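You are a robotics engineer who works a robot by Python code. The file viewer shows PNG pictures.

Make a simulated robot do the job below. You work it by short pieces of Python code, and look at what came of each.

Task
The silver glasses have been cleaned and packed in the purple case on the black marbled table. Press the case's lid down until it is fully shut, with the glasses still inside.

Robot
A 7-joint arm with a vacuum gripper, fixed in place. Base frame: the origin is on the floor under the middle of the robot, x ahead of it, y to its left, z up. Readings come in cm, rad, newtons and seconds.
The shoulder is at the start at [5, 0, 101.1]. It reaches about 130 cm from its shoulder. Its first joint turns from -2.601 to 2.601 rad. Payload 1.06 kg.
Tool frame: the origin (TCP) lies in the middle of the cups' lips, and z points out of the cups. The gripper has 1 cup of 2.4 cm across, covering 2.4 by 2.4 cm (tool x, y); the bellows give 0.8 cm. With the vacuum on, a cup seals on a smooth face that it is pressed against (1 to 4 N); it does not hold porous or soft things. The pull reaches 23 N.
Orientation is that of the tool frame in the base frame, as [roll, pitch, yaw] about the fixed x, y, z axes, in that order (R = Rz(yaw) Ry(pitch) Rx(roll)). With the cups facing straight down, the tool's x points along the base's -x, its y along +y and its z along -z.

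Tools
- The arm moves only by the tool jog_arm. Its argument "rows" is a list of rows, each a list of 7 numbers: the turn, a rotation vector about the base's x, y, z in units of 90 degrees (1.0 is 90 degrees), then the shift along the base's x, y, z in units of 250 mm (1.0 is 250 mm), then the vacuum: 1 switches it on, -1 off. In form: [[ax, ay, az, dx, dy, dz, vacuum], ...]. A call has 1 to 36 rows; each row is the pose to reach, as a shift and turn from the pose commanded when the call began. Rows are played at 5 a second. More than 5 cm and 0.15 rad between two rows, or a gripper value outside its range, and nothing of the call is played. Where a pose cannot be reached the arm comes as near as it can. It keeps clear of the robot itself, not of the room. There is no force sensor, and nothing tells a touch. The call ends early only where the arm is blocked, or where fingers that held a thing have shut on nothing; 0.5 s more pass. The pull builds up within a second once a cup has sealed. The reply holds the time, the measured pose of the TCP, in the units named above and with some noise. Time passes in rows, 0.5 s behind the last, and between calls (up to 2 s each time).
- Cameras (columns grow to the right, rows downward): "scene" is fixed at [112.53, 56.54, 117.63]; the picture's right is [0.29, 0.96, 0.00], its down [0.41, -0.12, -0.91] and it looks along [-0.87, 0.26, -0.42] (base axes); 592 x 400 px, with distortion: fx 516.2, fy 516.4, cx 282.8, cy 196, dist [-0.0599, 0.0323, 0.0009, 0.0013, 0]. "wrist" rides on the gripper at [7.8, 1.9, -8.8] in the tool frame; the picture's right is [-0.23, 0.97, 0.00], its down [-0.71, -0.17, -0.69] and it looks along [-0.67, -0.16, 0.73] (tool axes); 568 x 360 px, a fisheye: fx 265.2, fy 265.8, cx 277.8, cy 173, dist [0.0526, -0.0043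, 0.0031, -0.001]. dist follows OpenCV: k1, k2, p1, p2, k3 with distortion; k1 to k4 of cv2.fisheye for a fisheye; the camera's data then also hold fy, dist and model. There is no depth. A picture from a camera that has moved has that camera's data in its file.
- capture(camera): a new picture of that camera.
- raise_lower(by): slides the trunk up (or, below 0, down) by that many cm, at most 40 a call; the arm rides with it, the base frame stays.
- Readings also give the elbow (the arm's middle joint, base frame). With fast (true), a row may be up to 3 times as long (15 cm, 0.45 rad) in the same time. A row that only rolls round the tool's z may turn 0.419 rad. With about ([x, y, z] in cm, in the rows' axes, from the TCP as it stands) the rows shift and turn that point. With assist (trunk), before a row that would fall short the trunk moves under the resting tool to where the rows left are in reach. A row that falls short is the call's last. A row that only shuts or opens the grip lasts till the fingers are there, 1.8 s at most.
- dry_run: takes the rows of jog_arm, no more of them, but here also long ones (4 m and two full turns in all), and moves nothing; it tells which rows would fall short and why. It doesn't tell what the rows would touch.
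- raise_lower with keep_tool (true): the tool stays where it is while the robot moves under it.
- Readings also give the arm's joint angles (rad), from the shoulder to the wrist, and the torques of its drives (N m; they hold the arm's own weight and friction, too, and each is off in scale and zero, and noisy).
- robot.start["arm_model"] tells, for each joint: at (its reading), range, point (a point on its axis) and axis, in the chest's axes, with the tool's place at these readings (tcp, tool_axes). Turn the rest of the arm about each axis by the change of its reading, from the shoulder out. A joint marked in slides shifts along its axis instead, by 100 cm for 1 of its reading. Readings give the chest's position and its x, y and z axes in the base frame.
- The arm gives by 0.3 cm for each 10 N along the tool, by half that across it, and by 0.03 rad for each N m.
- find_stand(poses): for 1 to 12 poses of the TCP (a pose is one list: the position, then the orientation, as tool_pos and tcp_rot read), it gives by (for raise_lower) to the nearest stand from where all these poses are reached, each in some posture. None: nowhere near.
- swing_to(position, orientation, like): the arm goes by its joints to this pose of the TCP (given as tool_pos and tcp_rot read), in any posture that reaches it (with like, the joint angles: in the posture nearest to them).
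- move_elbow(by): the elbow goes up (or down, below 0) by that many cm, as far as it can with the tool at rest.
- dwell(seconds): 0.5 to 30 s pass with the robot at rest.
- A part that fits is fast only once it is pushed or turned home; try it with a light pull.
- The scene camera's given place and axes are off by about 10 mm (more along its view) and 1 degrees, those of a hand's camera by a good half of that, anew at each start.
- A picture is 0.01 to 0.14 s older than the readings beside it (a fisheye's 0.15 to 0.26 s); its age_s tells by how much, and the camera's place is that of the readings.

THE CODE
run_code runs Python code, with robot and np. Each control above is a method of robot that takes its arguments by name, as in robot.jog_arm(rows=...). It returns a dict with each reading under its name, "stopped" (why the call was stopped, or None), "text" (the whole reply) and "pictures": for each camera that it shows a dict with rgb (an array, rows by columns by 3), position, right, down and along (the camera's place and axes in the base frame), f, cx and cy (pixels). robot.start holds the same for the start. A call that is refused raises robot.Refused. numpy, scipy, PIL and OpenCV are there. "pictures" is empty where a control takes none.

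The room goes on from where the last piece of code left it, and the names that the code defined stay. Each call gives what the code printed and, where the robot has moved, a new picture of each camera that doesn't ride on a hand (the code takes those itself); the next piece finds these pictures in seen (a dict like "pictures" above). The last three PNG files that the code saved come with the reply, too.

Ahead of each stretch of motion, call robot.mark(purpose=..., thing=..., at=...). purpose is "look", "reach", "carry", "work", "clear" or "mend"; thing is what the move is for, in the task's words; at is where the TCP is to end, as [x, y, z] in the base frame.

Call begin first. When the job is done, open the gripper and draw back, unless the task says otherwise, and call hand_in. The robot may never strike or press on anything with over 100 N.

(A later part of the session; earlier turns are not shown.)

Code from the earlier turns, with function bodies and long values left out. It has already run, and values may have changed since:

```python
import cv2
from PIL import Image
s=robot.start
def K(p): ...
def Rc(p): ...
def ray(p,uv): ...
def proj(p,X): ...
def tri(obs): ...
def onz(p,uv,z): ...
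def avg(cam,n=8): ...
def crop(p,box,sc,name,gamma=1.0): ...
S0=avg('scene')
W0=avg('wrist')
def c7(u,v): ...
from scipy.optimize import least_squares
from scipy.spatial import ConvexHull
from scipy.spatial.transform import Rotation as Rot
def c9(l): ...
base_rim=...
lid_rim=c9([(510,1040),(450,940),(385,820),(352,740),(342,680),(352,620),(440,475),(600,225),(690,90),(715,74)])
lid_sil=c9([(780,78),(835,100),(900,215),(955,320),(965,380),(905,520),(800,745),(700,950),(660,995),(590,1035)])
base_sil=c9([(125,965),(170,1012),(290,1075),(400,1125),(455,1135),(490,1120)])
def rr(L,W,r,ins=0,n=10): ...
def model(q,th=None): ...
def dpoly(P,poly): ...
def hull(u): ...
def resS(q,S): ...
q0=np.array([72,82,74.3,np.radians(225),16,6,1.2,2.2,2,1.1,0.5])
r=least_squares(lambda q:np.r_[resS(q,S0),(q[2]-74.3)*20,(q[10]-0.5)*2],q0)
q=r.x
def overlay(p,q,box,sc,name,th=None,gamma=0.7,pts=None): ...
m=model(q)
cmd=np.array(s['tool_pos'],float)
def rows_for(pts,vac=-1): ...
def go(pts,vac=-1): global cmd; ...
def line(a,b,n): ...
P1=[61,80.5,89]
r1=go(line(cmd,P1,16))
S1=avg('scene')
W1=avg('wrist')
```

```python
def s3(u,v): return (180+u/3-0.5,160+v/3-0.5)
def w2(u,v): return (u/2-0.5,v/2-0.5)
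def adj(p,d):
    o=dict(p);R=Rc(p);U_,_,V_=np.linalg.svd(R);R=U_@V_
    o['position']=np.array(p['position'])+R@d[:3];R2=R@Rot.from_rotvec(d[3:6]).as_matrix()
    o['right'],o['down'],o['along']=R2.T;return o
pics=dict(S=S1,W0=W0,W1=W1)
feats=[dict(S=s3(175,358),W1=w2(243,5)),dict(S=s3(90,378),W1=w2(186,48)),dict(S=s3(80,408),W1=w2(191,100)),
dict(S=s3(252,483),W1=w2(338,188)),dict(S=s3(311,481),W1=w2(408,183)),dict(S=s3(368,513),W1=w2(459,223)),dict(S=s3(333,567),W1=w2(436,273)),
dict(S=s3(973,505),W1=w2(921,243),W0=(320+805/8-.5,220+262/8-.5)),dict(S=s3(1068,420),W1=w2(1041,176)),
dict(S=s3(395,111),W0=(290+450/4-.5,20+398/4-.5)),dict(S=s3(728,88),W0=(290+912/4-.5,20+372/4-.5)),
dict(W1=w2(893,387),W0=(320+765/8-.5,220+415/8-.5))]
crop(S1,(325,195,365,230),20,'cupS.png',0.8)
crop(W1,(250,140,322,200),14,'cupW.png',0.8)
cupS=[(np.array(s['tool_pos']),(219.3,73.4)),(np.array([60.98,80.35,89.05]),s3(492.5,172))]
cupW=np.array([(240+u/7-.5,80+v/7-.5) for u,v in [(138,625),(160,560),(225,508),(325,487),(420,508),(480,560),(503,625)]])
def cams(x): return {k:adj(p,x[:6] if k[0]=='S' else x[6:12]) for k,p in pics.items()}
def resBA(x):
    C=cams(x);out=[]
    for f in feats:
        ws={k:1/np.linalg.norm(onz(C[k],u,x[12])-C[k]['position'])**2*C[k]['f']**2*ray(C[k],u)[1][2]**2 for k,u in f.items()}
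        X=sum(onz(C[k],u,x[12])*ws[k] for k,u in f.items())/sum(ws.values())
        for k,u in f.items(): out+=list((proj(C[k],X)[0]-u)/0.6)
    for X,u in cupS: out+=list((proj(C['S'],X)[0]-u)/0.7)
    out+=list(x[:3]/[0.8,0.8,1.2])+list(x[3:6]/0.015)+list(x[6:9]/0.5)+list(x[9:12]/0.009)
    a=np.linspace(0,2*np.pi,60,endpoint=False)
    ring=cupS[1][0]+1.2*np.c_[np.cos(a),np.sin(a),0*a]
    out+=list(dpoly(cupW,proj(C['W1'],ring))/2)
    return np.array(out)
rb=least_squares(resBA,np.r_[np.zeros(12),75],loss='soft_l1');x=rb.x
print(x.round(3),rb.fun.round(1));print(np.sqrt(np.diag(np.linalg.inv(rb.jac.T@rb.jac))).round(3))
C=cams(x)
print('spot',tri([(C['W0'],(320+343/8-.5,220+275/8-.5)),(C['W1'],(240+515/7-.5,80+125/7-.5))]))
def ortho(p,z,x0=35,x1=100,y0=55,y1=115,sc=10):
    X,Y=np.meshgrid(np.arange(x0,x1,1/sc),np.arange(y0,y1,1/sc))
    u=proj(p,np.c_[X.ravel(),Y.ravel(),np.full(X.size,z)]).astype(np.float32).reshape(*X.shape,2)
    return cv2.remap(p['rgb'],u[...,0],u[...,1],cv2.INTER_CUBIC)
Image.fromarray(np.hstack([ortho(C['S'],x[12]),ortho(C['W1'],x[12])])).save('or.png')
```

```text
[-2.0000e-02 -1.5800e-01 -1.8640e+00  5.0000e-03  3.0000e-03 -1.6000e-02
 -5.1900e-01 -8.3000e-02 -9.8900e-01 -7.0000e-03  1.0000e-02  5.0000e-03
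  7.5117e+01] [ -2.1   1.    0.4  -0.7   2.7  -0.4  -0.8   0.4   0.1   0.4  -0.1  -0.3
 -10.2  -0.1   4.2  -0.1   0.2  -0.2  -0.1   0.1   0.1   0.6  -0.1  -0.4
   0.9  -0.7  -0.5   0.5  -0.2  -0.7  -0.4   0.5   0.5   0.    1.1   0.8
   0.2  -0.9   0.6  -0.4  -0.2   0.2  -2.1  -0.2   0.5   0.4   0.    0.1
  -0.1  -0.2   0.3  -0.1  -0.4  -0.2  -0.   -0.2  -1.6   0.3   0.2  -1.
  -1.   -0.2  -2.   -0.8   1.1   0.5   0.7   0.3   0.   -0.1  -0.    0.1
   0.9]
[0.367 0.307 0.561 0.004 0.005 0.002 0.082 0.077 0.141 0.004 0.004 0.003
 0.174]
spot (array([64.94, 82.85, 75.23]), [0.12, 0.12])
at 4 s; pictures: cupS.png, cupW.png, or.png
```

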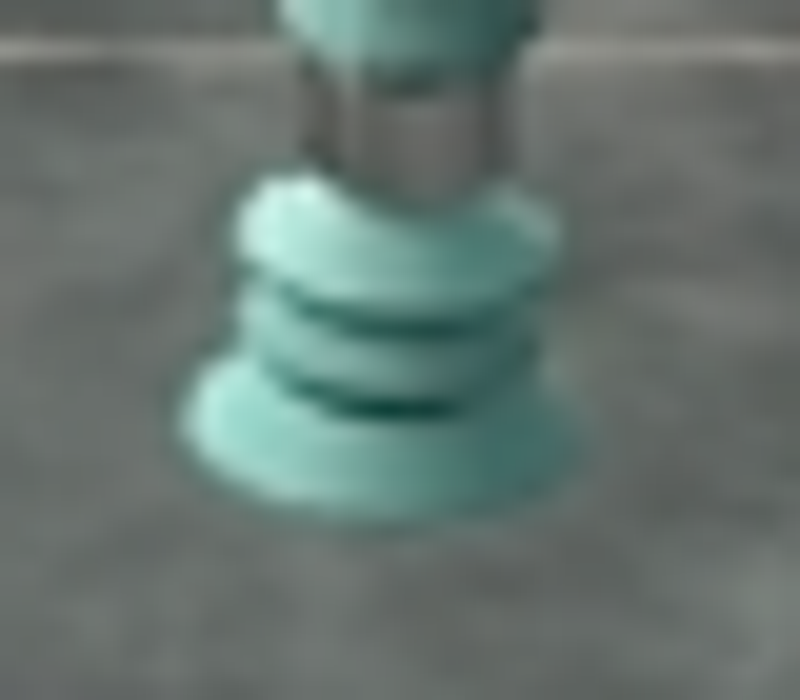

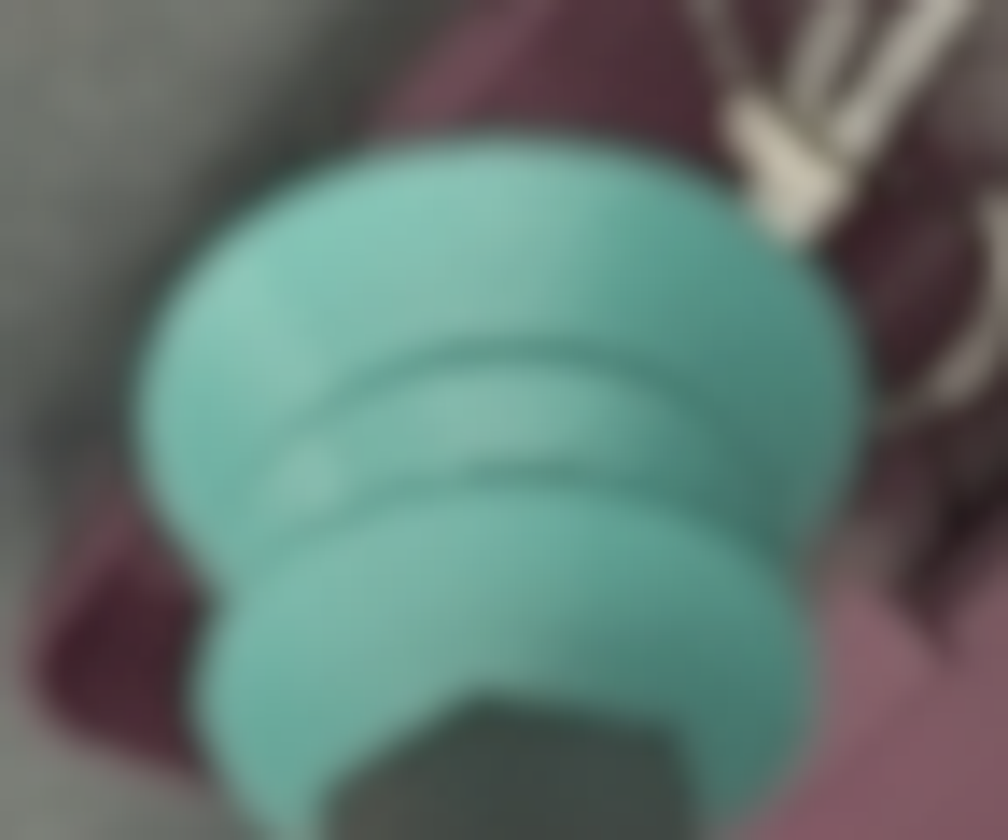

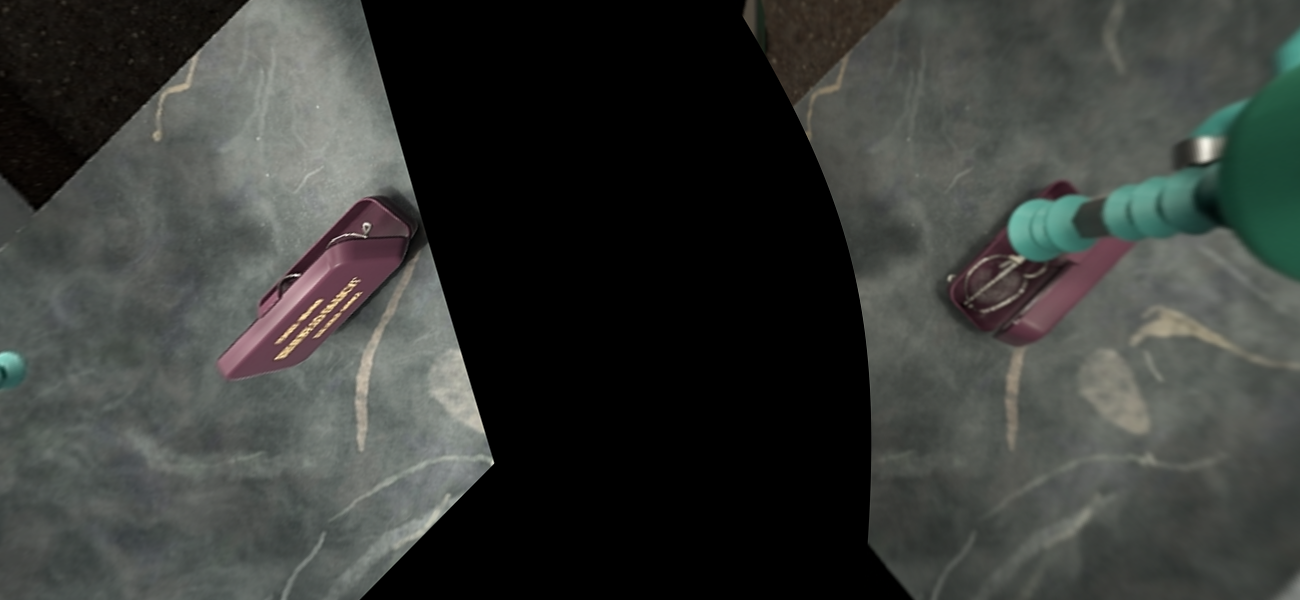

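```python
feats[3]['S']=s3(225,483)
cupS[1]=(cupS[1][0],(325+385/20-.5,195+435/20-.5))
rb=least_squares(resBA,x,loss='soft_l1');x=rb.x;print(x.round(3))
def patch(p,X,z,h,sc=10):
    a=np.arange(-h*sc,h*sc+1)/sc;A,B=np.meshgrid(X[0]+a,X[1]+a)
    u=proj(p,np.c_[A.ravel(),B.ravel(),np.full(A.size,z)]).astype(np.float32).reshape(*A.shape,2)
    g=cv2.remap(p['rgb'].astype(np.float32).mean(2),u[...,0],u[...,1],cv2.INTER_CUBIC,borderMode=cv2.BORDER_REPLICATE)
    return cv2.GaussianBlur(g,(0,0),1.5)-cv2.GaussianBlur(g,(0,0),10)
def match(C,a,b,X,z,h=3):
    t=patch(C[a],X,z,h+1)[10:-10,10:-10];i=patch(C[b],X,z,h+1)
    m=cv2.matchTemplate(i,t,cv2.TM_CCOEFF_NORMED);_,v,_,l=cv2.minMaxLoc(m)
    if min(l)==0 or max(l)==20: return 0,None
    sub=lambda a_,b_,c_:0.5*(a_-c_)/(a_-2*b_+c_)
    d=(np.array([l[0]+sub(*m[l[1],l[0]-1:l[0]+2]),l[1]+sub(*m[l[1]-1:l[1]+2,l[0]])])-10)/10
    return v,{a:proj(C[a],[*X,z])[0],b:proj(C[b],[*(X+d),z])[0]}
def inside(p,X,z,h=3):
    u=proj(p,[[X[0]+i,X[1]+j,z] for i in(-h,h) for j in(-h,h)]);H_,W_=p['rgb'].shape[:2]
    return (u>2).all() and (u[:,0]<W_-2).all() and (u[:,1]<H_-2).all()
def auto(pairs,thr=0.75):
    C=cams(x);out=[]
    for a,b in pairs:
        n=0
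        for X0 in np.arange(25,100,4.):
            for Y0 in np.arange(55,125,4.):
                X=np.array([X0,Y0])
                if X0+Y0<123 or not(inside(C[a],X,x[12]) and inside(C[b],X,x[12])): continue
                bad=False
                for k in (a,b):
                    o=ortho(C[k],x[12],X0-4,X0+4,Y0-4,Y0+4,3).astype(int)
                    if ((o[...,0]-o[...,1]>15)&(o[...,2]>o[...,1])).any() or (o[...,1]-o[...,0]>25).any(): bad=True
                if bad: continue
                v,f=match(C,a,b,X,x[12])
                if v>thr: out.append(f);n+=1
        print(a,b,n)
    return out
man=list(feats)
feats=man+auto([('S','W1'),('S','W0'),('W0','W1')])
rb=least_squares(resBA,x,loss='soft_l1');x=rb.x
print(x.round(3),np.sqrt((rb.fun**2).mean()),rb.fun[-23:].round(1));print(np.sqrt(np.diag(np.linalg.inv(rb.jac.T@rb.jac))).round(3))
C=cams(x)
def c7w(l): return np.array([(240+u/7-.5,80+v/7-.5) for u,v in l])
w_br=c7w([(275,465),(400,325),(500,200),(570,118),(640,97),(700,118),(790,180),(870,232),(893,275),(85,745),(115,685),(110,785),(160,808)])
w_ls=c7w([(935,298),(985,400),(970,470),(915,555),(800,662),(650,795),(490,940)])
w_lr=c7w([(915,318),(570,715),(700,575)])
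base_rim=c9([(103,870),(130,805),(250,625),(400,405),(480,288),(110,900),(150,945),(280,1015),(400,1075),(450,1088),(500,1080)])
def resQ(q):
    m=model(q);W=C['W1']
    return np.r_[resS(q,C['S']),dpoly(w_br,proj(W,m['br'])),dpoly(w_ls,hull(proj(W,m['ls']))),dpoly(w_lr,proj(W,m['lr']))*0.5,(q[2]-x[12])*10,(q[10]-0.5)*3]
r=least_squares(resQ,np.array([73,82.5,75.1,np.radians(225),15.5,6,1.2,2.0,2,1.05,0.5]),loss='soft_l1');q=r.x
print(q.round(2),np.degrees(q[[3,9]]),r.fun.round(1))
overlay(C['S'],q,(315,270,435,400),8,'ov.png');overlay(C['W1'],q,(240,80,400,225),7,'ovw.png')
```

```text
[ 8.2000e-02 -8.0000e-03 -1.7660e+00  6.0000e-03  2.0000e-03 -1.5000e-02
 -5.0700e-01 -9.5000e-02 -9.6900e-01 -8.0000e-03  9.0000e-03  4.0000e-03
  7.5102e+01]
S W1 23
S W0 68
W0 W1 50
[ 3.5700e-01 -1.0200e-01 -2.2060e+00  4.0000e-03 -3.0000e-03 -1.4000e-02
 -4.9200e-01 -1.1100e-01 -1.0500e+00 -1.0000e-02  8.0000e-03  3.0000e-03
  7.4999e+01] 0.3503241331481553 [ 1.8  0.3 -0.9 -0.5  0.4 -0.1 -1.8  0.3 -0.2 -0.9 -1.  -0.2 -2.1 -1.1
  0.8  0.3  0.8  0.4  0.1 -0.1  0.   0.2  1. ]
[0.178 0.139 0.14  0.001 0.002 0.001 0.058 0.055 0.101 0.001 0.001 0.001
 0.081]
[73.12 82.95 75.2   3.92 15.35  6.25  1.74  1.75  1.8   1.01  1.36] [224.8395444   58.03092762] [ 0.2  1.   1.   0.7  2.9 -0.3 -1.2 -0.   1.4  1.5  0.7  0.1 -0.2  0.
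  0.1  0.3 -0.2 -0.4 -0.4 -0.6  0.5  0.5 -0.5 -0.5 -1.  -0.9 -0.2 -0.8
 -0.9  0.5  1.3  1.   1.4  0.3 -0.4 -0.2  1.   1.  -0.7 -0.8  0.3  0.7
 -0.4 -0.8 -0.4 -0.7  0.4 -0.5  0.6  0.4 -0.9  0.5 -0.   0.6  0.3  0.5
  0.3 -0.  -0.4  0.3  2.   2.6]
at 4 s; pictures: ov.png, ovw.png
```

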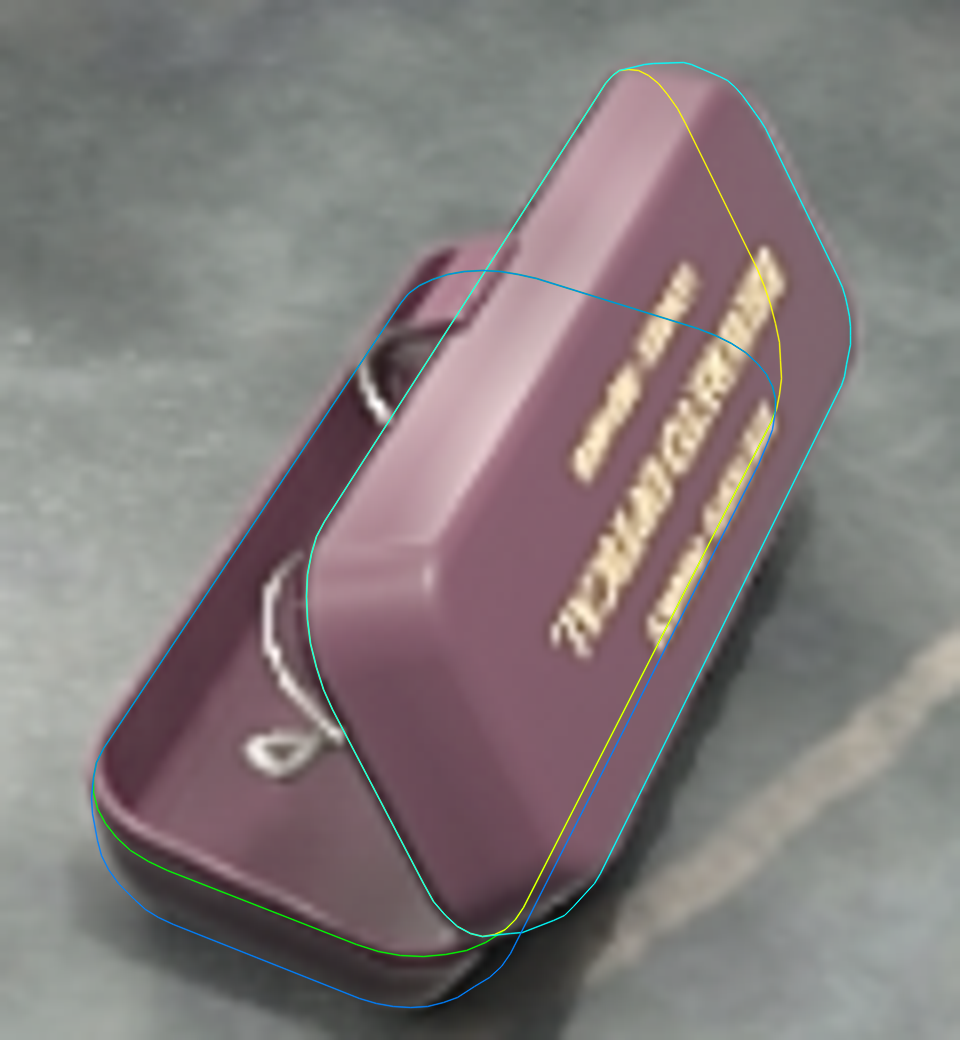

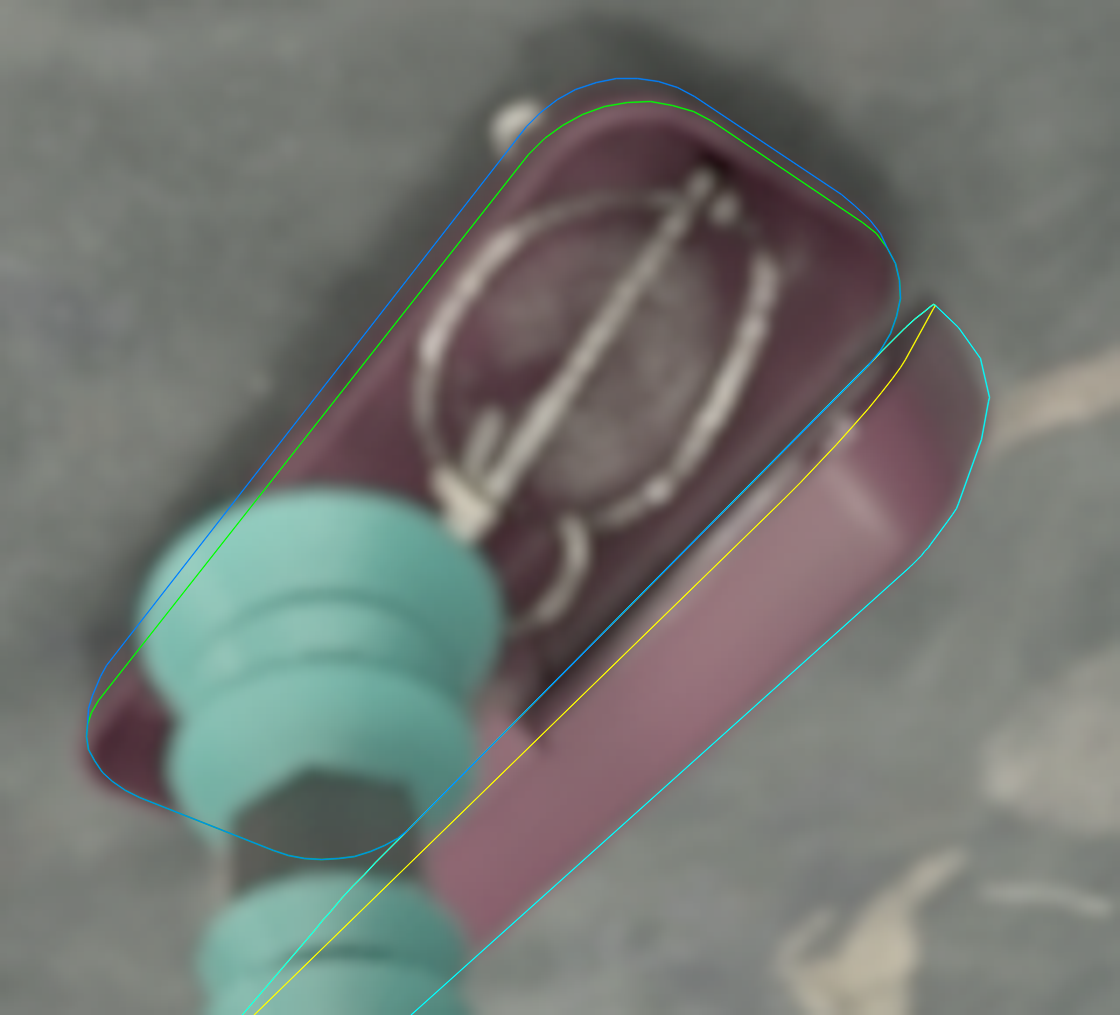

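```python
def model(q,th=None):
    hx,hy,zt,yaw,L,W,r,hb,hl,t,e,u0,tp=q[:13]
    if th is None: th=t
    H=np.array([hx,hy,zt+hb]);U=np.array([np.cos(yaw),np.sin(yaw),0]);Z=np.array([0,0,1.]);A=np.cross(U,Z)
    Ul=U*np.cos(th)+Z*np.sin(th);Nl=-U*np.sin(th)+Z*np.cos(th)
    f=lambda o,u,n,h:H+o[:,:1]*A+(o[:,1:]+u0)*u+h*n
    o=rr(L,W,r)
    br=f(o,U,Z,0);lr=f(o,Ul,Nl,0)
    bs=[br];ls=[lr]
    for a in np.radians([0,22,45,68,90]):
        oo=rr(L,W,r,tp+e*(1-np.cos(a)))
        bs.append(f(oo,U,Z,-(hb-e+e*np.sin(a))));ls.append(f(oo,Ul,Nl,hl-e+e*np.sin(a)))
    return dict(br=br,lr=lr,bs=np.vstack(bs),ls=np.vstack(ls),lt=ls[3],H=H,U=U,A=A,Ul=Ul,Nl=Nl)
lid_top=c9([(492,620),(600,425),(700,255),(790,110),(505,715),(570,845),(620,935)])
base_sil=c9([(125,965),(170,1012),(290,1075),(400,1125),(455,1135),(490,1120),(530,1085)])
def resQ(q):
    m=model(q);W=C['W1']
    return np.r_[resS(q,C['S']),0.5*dpoly(lid_top,proj(C['S'],m['lt'])),dpoly(w_br,proj(W,m['br'])),dpoly(w_ls,hull(proj(W,m['ls']))),dpoly(w_lr,proj(W,m['lr']))*0.5,(q[2]-x[12])*30,(q[10]-0.4)*3]
r=least_squares(resQ,np.array([73.2,83,75.0,np.radians(225),15.5,6,1.4,2.1,2,1.02,0.4,0.2,0.1]),loss='soft_l1');q=r.x
print(q.round(2),np.degrees(q[[3,9]]),r.fun.round(1));print(np.sqrt(np.diag(np.linalg.inv(r.jac.T@r.jac))).round(2))
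overlay(C['S'],q,(315,270,435,400),8,'ov.png');overlay(C['W1'],q,(240,80,400,225),7,'ovw.png')
```

```text
[ 7.309e+01  8.295e+01  7.503e+01  3.930e+00  1.529e+01  6.290e+00
  1.630e+00  1.930e+00  1.800e+00  1.010e+00  6.100e-01 -5.000e-02
  4.700e-01] [224.89089755  57.89901371] [ 0.1  0.9  0.9  0.5  2.6 -0.5 -1.1  0.4  1.8  1.7  0.6  0.1 -0.   0.2
 -0.   0.  -0.5 -0.6 -0.6 -0.9  0.2 -0.9 -0.4 -0.4 -0.7 -0.5 -0.4 -0.9
 -1.  -0.2  0.1 -0.5  1.5  0.7  0.   0.7  1.8  1.7  0.3  0.6  0.7  0.5
 -0.3 -0.3 -0.5  0.9 -0.8 -1.  -0.2  0.3 -0.4 -0.7 -0.4 -1.2  0.2 -0.6
  0.7  0.6 -0.5 -0.3  0.2  0.8  0.5  0.7  0.5  0.1 -0.6  0.1  0.8  0.6]
[0.1  0.08 0.05 0.01 0.11 0.13 0.17 0.08 0.09 0.02 0.27 0.14 0.11]
at 4 s; pictures: ov.png, ovw.png
```

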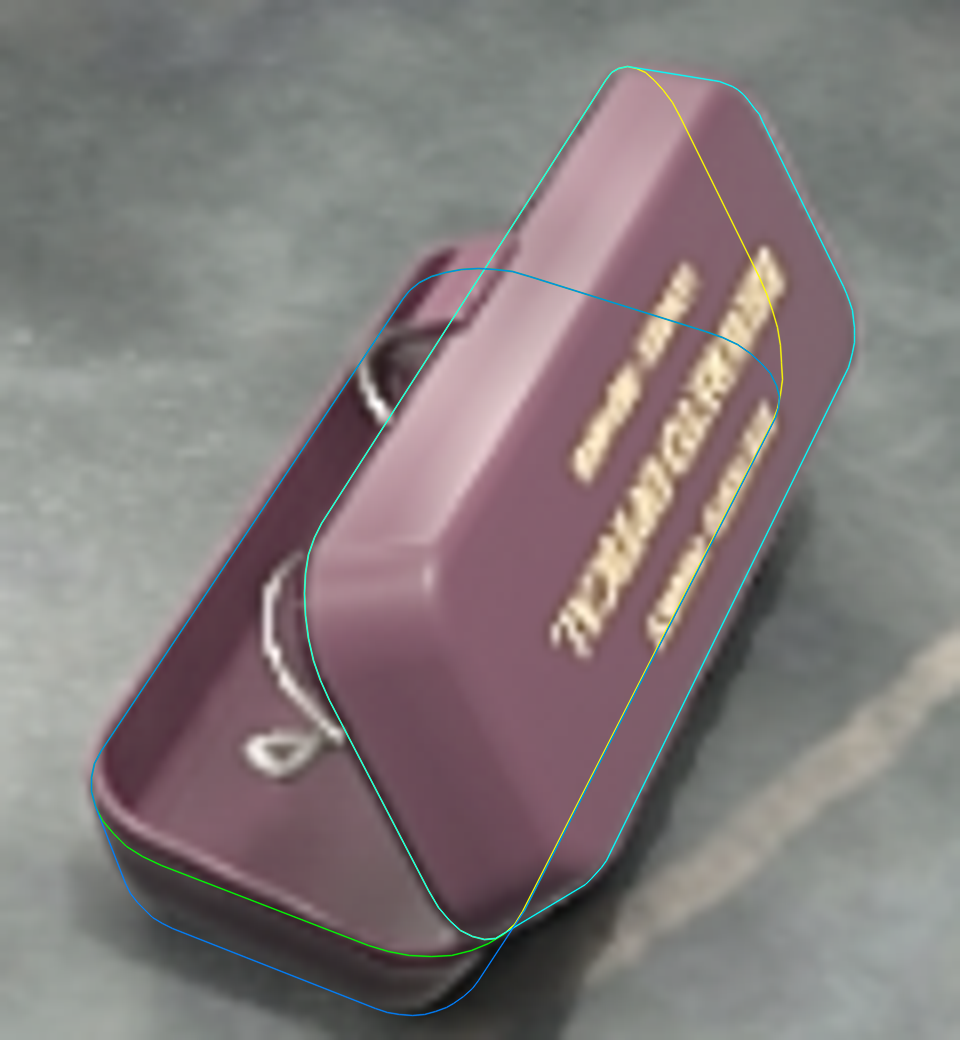

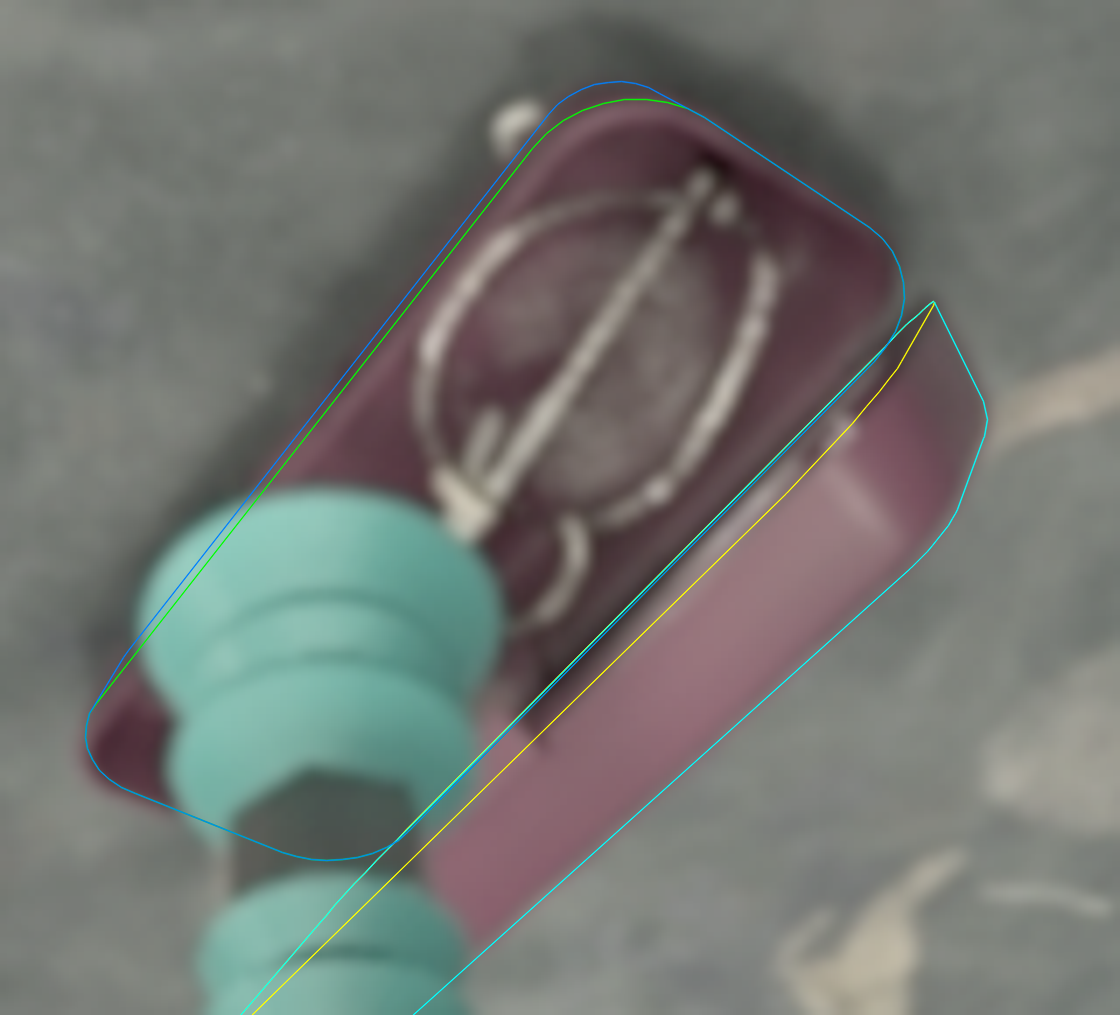

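```python
m=model(q);H=m['H'];U=m['U'];A=m['A'];Z=np.array([0,0,1.])
def top(th):
    P=model(q,np.radians(th))['ls'];i=P[:,2].argmax();return (P[i]-H)@U,P[i,2]
print([(t,np.round(top(t),2)) for t in (58,50,40,30,20,10,2)])
def at(u,z): return np.r_[(H+U*u)[:2],z]
P2=at(0.6,83.6);a=cmd.copy();c=np.r_[P2[:2],87.5]
pts=[(1-t)**2*a+2*t*(1-t)*c+t*t*P2 for t in (0.07,0.2,0.37,0.56,0.75,0.91,1)]
robot.mark(purpose='reach',thing="the purple case's lid",at=P2.round(2).tolist())
r2=go(pts)
S2=avg('scene');W2=avg('wrist')
overlay(adj(W2,x[6:12]),q,(150,0,450,280),4,'w2.png')
overlay(adj(S2,x[:6]),q,(300,240,460,400),6,'s2.png',pts=[r2['tool_pos']])
crop(W2,(150,0,450,280),4,'w2c.png',0.7)
print(P2)
```

```text
[(58, array([ 1.83, 82.56])), (50, array([ 2.35, 82.28])), (40, array([ 3.24, 81.79])), (30, array([ 3.79, 81.17])), (20, array([ 4.46, 80.44])), (10, array([ 4.76, 79.62])), (2, array([ 5.09, 78.93]))]
time: 5.5
tool_pos: [72.66, 82.44, 83.48]
tcp_rot: [-3.141, 0.0, -3.141]
joint angles: [-0.883, 1.587, 0.29, 0.298, 0.0, -1.588, 0.883]
joint torques: [0.74, 31.84, 2.77, 2.54, -0.01, -0.04, -0.23]
elbow: [66.62, 74.66, 102.64]
joints allow a turn about the tool's z of: [2.094, -3.84]
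trunk travel left (down, up): [-50.6, 20.4]
chest position: [0.01, 0.07, 101.15]
chest axes: [[1.0, 0.0, 0.0], [0.0, 1.0, -0.0002], [0.0, 0.0002, 1.0]] None
[72.66855617 82.52729263 83.6       ]
at 6 s; pictures: scene, w2.png, s2.png, w2c.png
```

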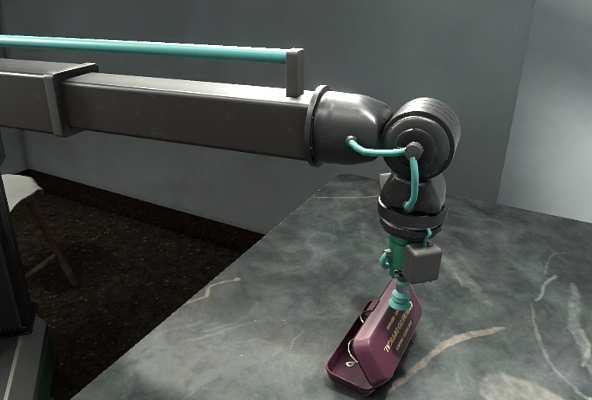

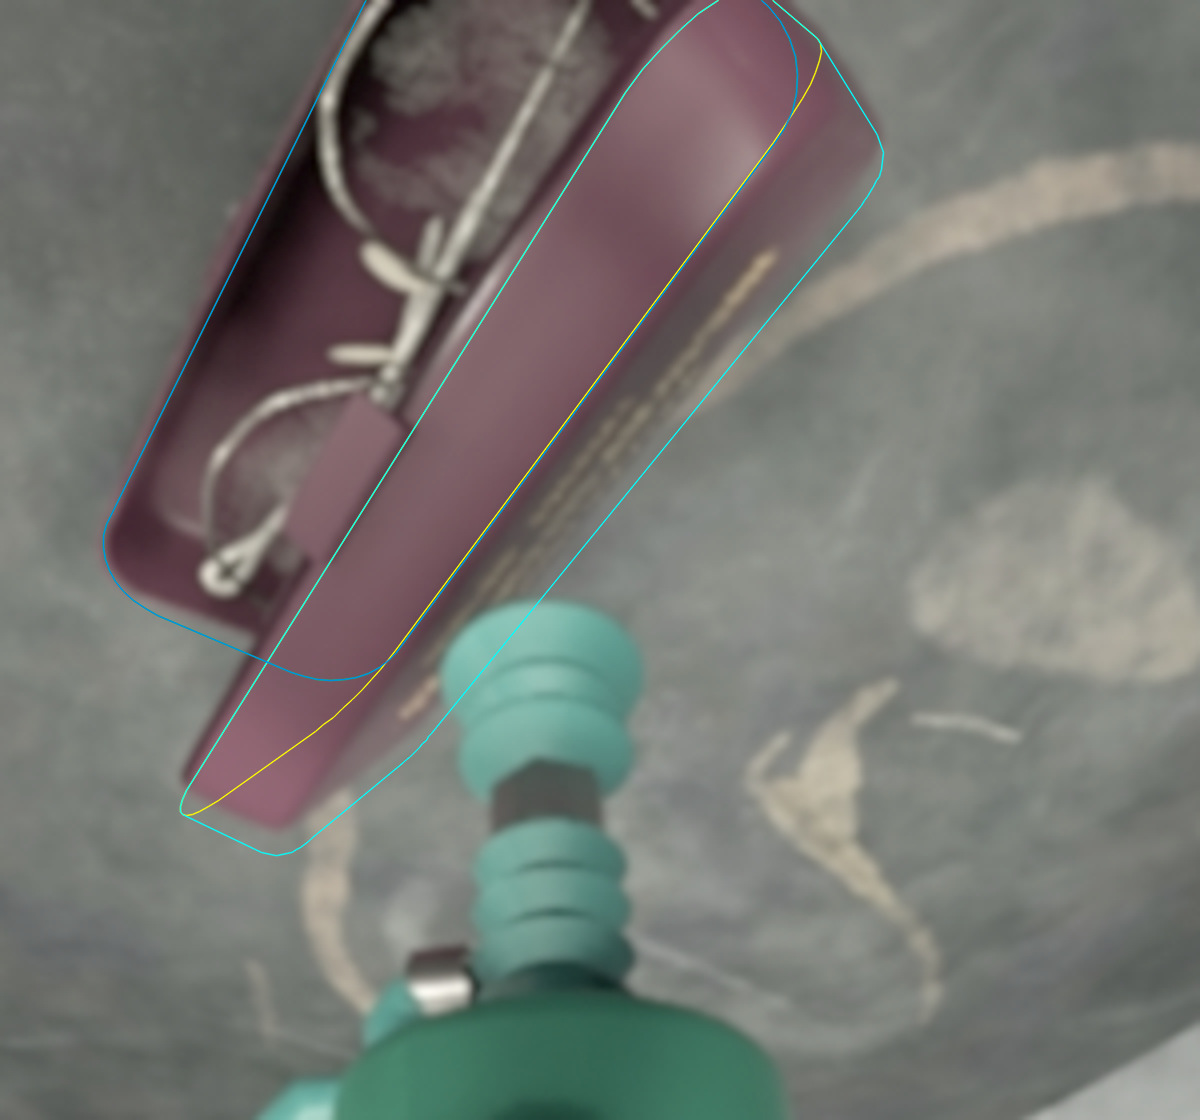

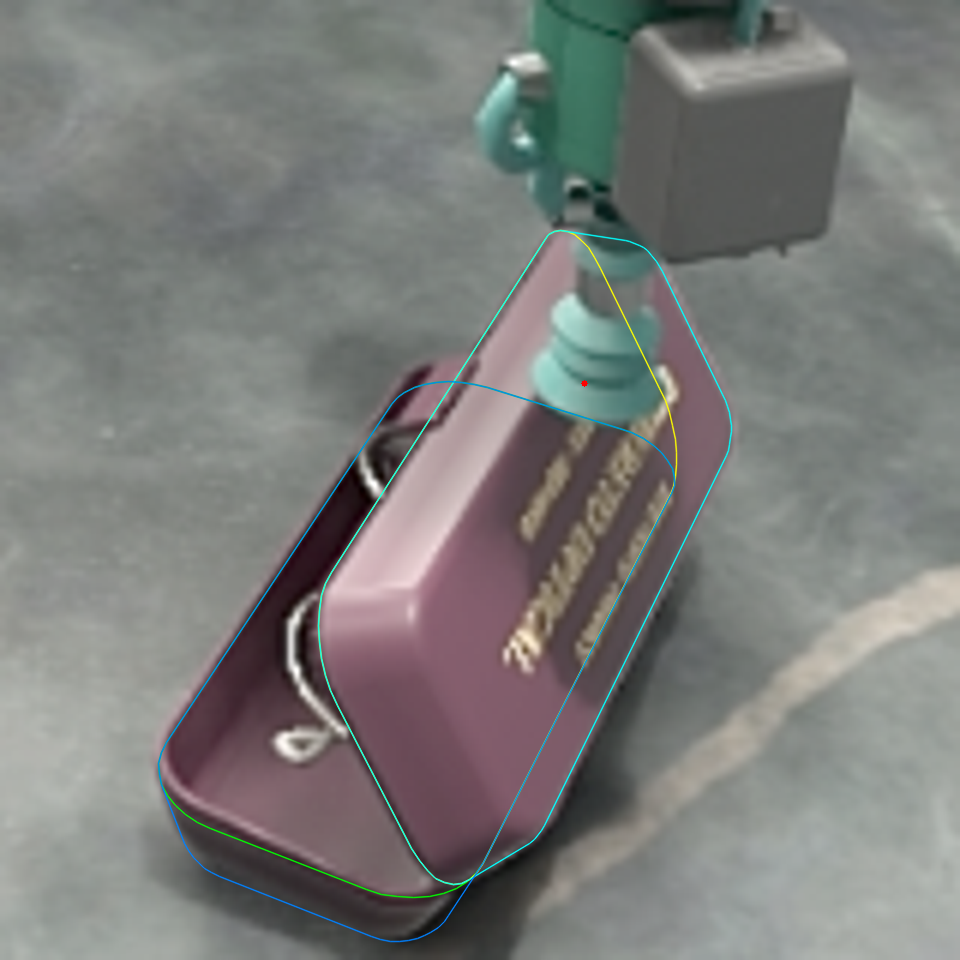

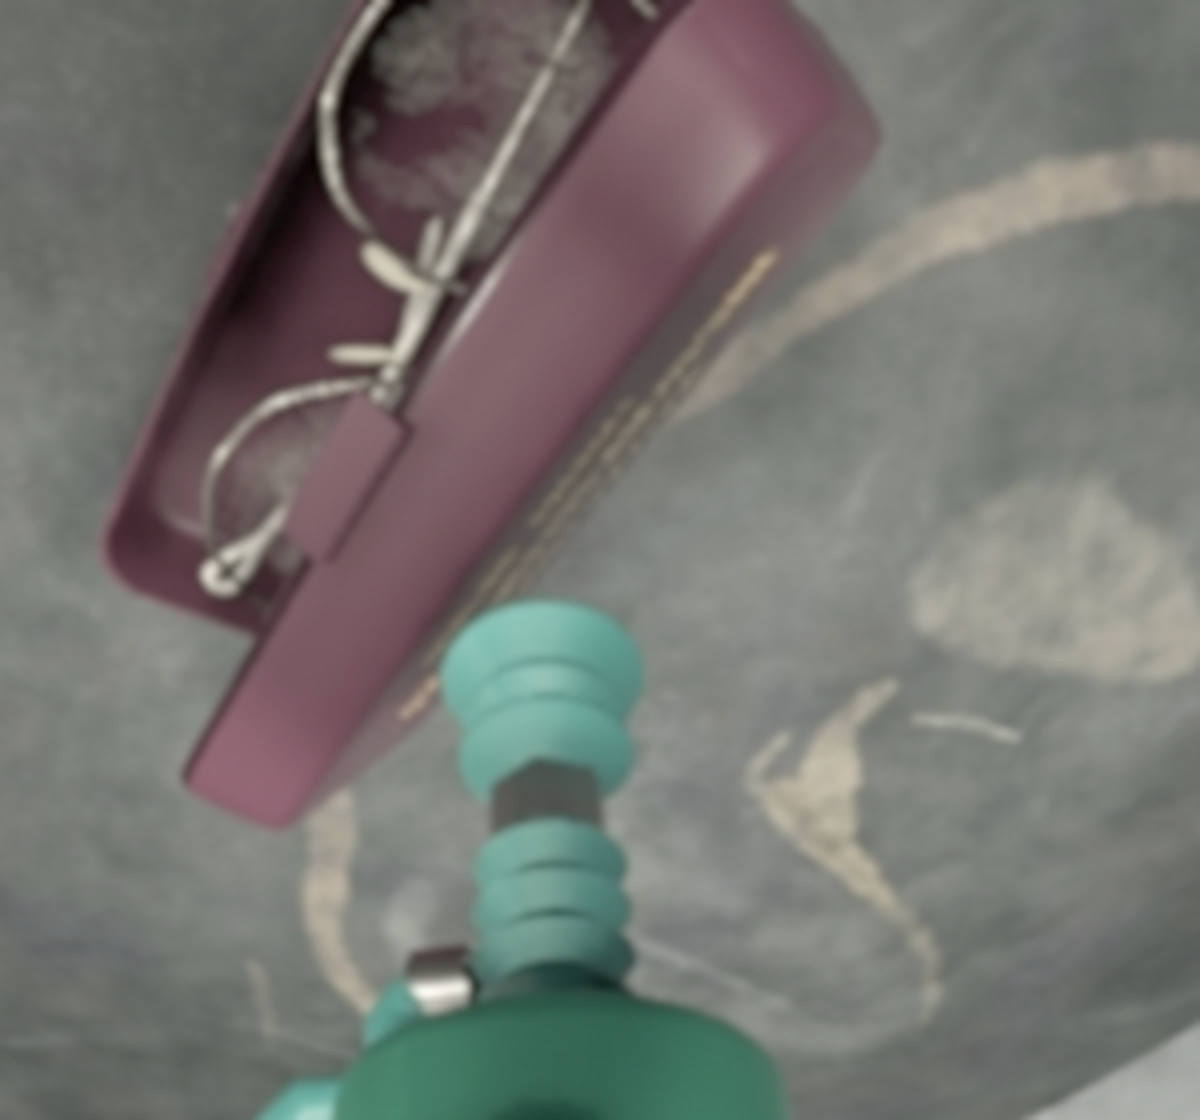

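```python
def fixpos(W,r,c):
    o=dict(W);o['position']=np.array(c)+np.array([-7.8,1.9,8.8]);print(W['position'],o['position'],r['tool_pos']);o['position']=(o['position']+W['position'])/2;return o
pics=dict(S=S1,W0=W0,W1=fixpos(W1,r1,P1),W2=fixpos(W2,r2,P2))
cupS[1]=(pics['W1']['position']-np.array([-7.8,1.9,8.8]),cupS[1][1])
cupS=cupS[:2]+[(pics['W2']['position']-np.array([-7.8,1.9,8.8]),(300+598/6-.5,240+381/6-.5))]
feats=man+auto([('S','W1'),('S','W0'),('W0','W1'),('W1','W2'),('S','W2')])
rb=least_squares(resBA,x,loss='soft_l1');x=rb.x
np.set_printoptions(suppress=True)
print(x.round(3),np.sqrt((rb.fun**2).mean()),rb.fun[-25:].round(1))
C=cams(x)
def c4(l): return np.array([(150+u/4-.5,v/4-.5) for u,v in l])
w2_br=c4([(345,10),(260,180),(170,380),(102,545),(125,590),(240,633)])
w2_ls=c4([(183,780),(275,828),(330,785),(600,505),(800,260),(880,135),(810,20),(230,685),(560,180),(660,40)])
def resQ2(q):
    m=model(q);W=C['W2']
    return np.r_[resQ(q),0.6*dpoly(w2_br,proj(W,m['br'])),0.6*dpoly(w2_ls,hull(proj(W,m['ls'])))]
r=least_squares(resQ2,q,loss='soft_l1');q=r.x
print(q.round(2),np.degrees(q[[3,9]]),r.fun.round(1))
m=model(q);H=m['H'];U=m['U'];A=m['A']
print([(t,np.round(top(t),2)) for t in (np.degrees(q[9]),50,40,30,20,10,2)])
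loc=lambda X:np.round([(X-H)@A,(X-H)@U,X[2]],2)
X,e=tri([(C['S'],c9([(410,425)])[0]),(C['W1'],c7w([(450,300)])[0]),(C['W2'],c4([(340,60)])[0])]);print('lens',loc(X),e)
X,e=tri([(C['S'],c9([(285,845)])[0]),(C['W2'],c4([(212,575)])[0])]);print('hinge of glasses',loc(X),e)
for a_,b_ in [((515,275),(355,395)),((468,358),(285,535)),((582,265),(405,430)),((525,355),(325,565))]:
    X,e=tri([(C['S'],c9([a_])[0]),(C['W2'],c4([b_])[0])]);print('tab',loc(X),e)
print('tcp',loc(cmd))
overlay(C['W2'],q,(150,0,450,280),4,'w2.png')
```

```text
[53.18 82.27 97.92] [53.2 82.4 97.8] [60.98, 80.27, 89.03]
[64.93 84.55 92.42] [64.86855617 84.42729263 92.4       ] [72.66, 82.44, 83.48]
S W1 23
S W0 69
W0 W1 51
W1 W2 67
S W2 7
[-0.039 -0.299 -2.138  0.002  0.003 -0.016 -0.513  0.027 -1.251 -0.003
  0.01   0.003 74.926] 0.9187660322870608 [ 0.6 -0.6  0.2  0.1 -0.8  0.  -0.  -0.4 -1.8  0.1  0.2 -1.  -1.   0.1
 -2.5 -0.4  1.1  0.3  1.   0.5  0.1 -0.1 -0.   0.2  1.1]
[72.86 82.95 74.94  3.92 15.35  6.43  1.81  2.02  1.88  1.01  0.63 -0.23
  0.49] [224.57184098  58.00220278] [ 0.   0.   0.1 -0.2  2.1 -0.  -0.3  1.   2.3  2.4  1.4 -0.  -0.4 -0.1
 -0.2 -0.1 -0.7 -1.2 -1.1 -1.2  0.4 -1.  -0.4 -0.2 -0.6 -0.4 -0.  -0.6
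 -0.7 -0.3 -0.2 -0.9  1.1  0.6 -0.1  0.3  1.5  1.9  0.4  0.6  0.7  0.5
 -0.1 -0.2 -0.4 -0.3 -2.  -2.1 -0.7 -0.  -0.7 -0.9 -0.4 -0.7 -0.4 -1.9
  0.4  0.3 -0.8 -0.9 -0.5 -0.1 -0.3 -0.1 -0.3 -0.  -1.4 -0.8  0.6  0.7
  2.5  2.3  0.8  0.8  0.9 -1.5 -0.4  2.   3.7  1.9  2.1  0.4 -0.2 -1.9
 -0.9 -0.7]
[(np.float64(58.00220277631148), array([ 1.74, 82.56])), (50, array([ 2.25, 82.29])), (40, array([ 3.14, 81.82])), (30, array([ 3.69, 81.22])), (20, array([ 4.37, 80.51])), (10, array([ 4.68, 79.7 ])), (2, array([ 5.01, 79.03]))]
lens [ 3.54  5.87 77.13] [0.07, 0.16, 0.17]
hinge of glasses [-5.77  3.95 77.62] [0.01, 0.01]
tab [ 1.18  3.89 81.89] [0.0, 0.0]
tab [-1.02  3.76 82.05] [0.01, 0.01]
tab [ 1.29  3.13 82.27] [0.08, 0.08]
tab [-0.97  3.09 82.32] [0.07, 0.07]
tcp [-0.16  0.44 83.6 ]
at 6 s; pictures: w2.png
```

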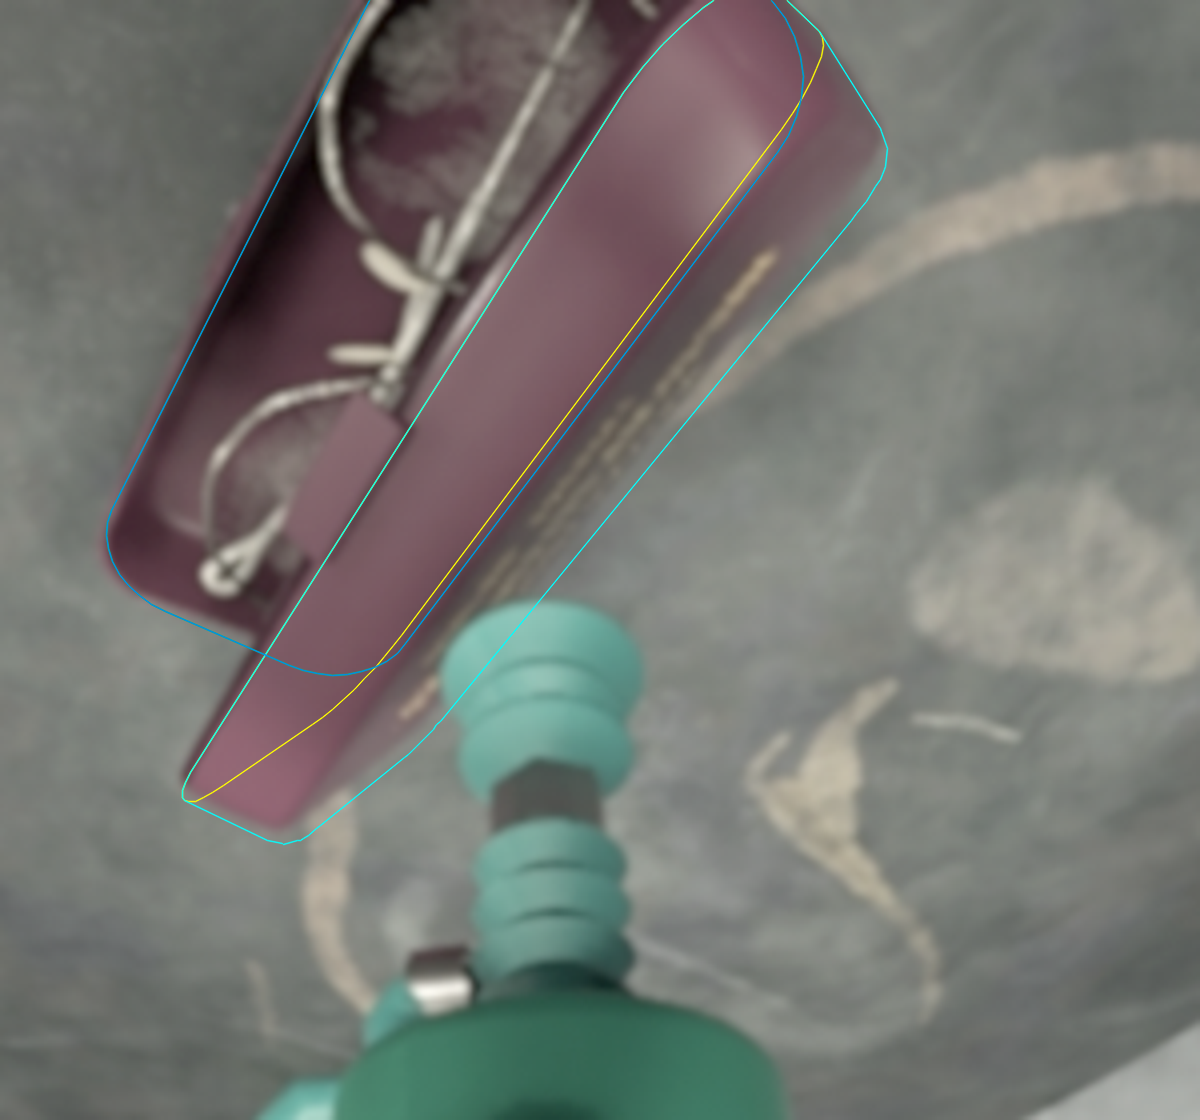

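```python
arc=[(0.85,82.95),(1.1,82.45),(1.6,82.1),(2.2,81.65),(2.8,81.1),(3.35,80.5),(3.8,79.85),(4.15,79.2),(4.35,78.7),(4.4,78.4)]
pts=[at(*a_) for a_ in arc]
robot.mark(purpose='work',thing="the purple case's lid",at=pts[-1].round(2).tolist())
r3=go(pts)
S3=avg('scene');W3=avg('wrist')
overlay(adj(S3,x[:6]),q,(300,270,440,400),7,'s3o.png',th=0,pts=[r3['tool_pos']])
crop(S3,(300,270,440,400),7,'s3.png',0.6)
crop(W3,(120,0,450,300),4,'w3.png',0.7)
```

```text
time: 7.9
tool_pos: [69.72, 79.74, 78.6]
tcp_rot: [3.14, 0.002, -3.141]
joint angles: [-0.888, 1.539, 0.269, 0.279, 0.0, -1.538, 0.888]
joint torques: [1.36, 26.06, 1.34, 2.38, -0.06, -0.03, -0.26]
elbow: [63.47, 72.13, 98.41]
joints allow a turn about the tool's z of: [2.094, -3.84]
trunk travel left (down, up): [-50.6, 20.4]
chest position: [-0.02, 0.04, 101.15]
chest axes: [[1.0, 0.0, 0.0003], [0.0, 1.0, 0.0001], [-0.0003, -0.0001, 1.0]] None
at 8 s; pictures: scene, s3o.png, s3.png, w3.png
```

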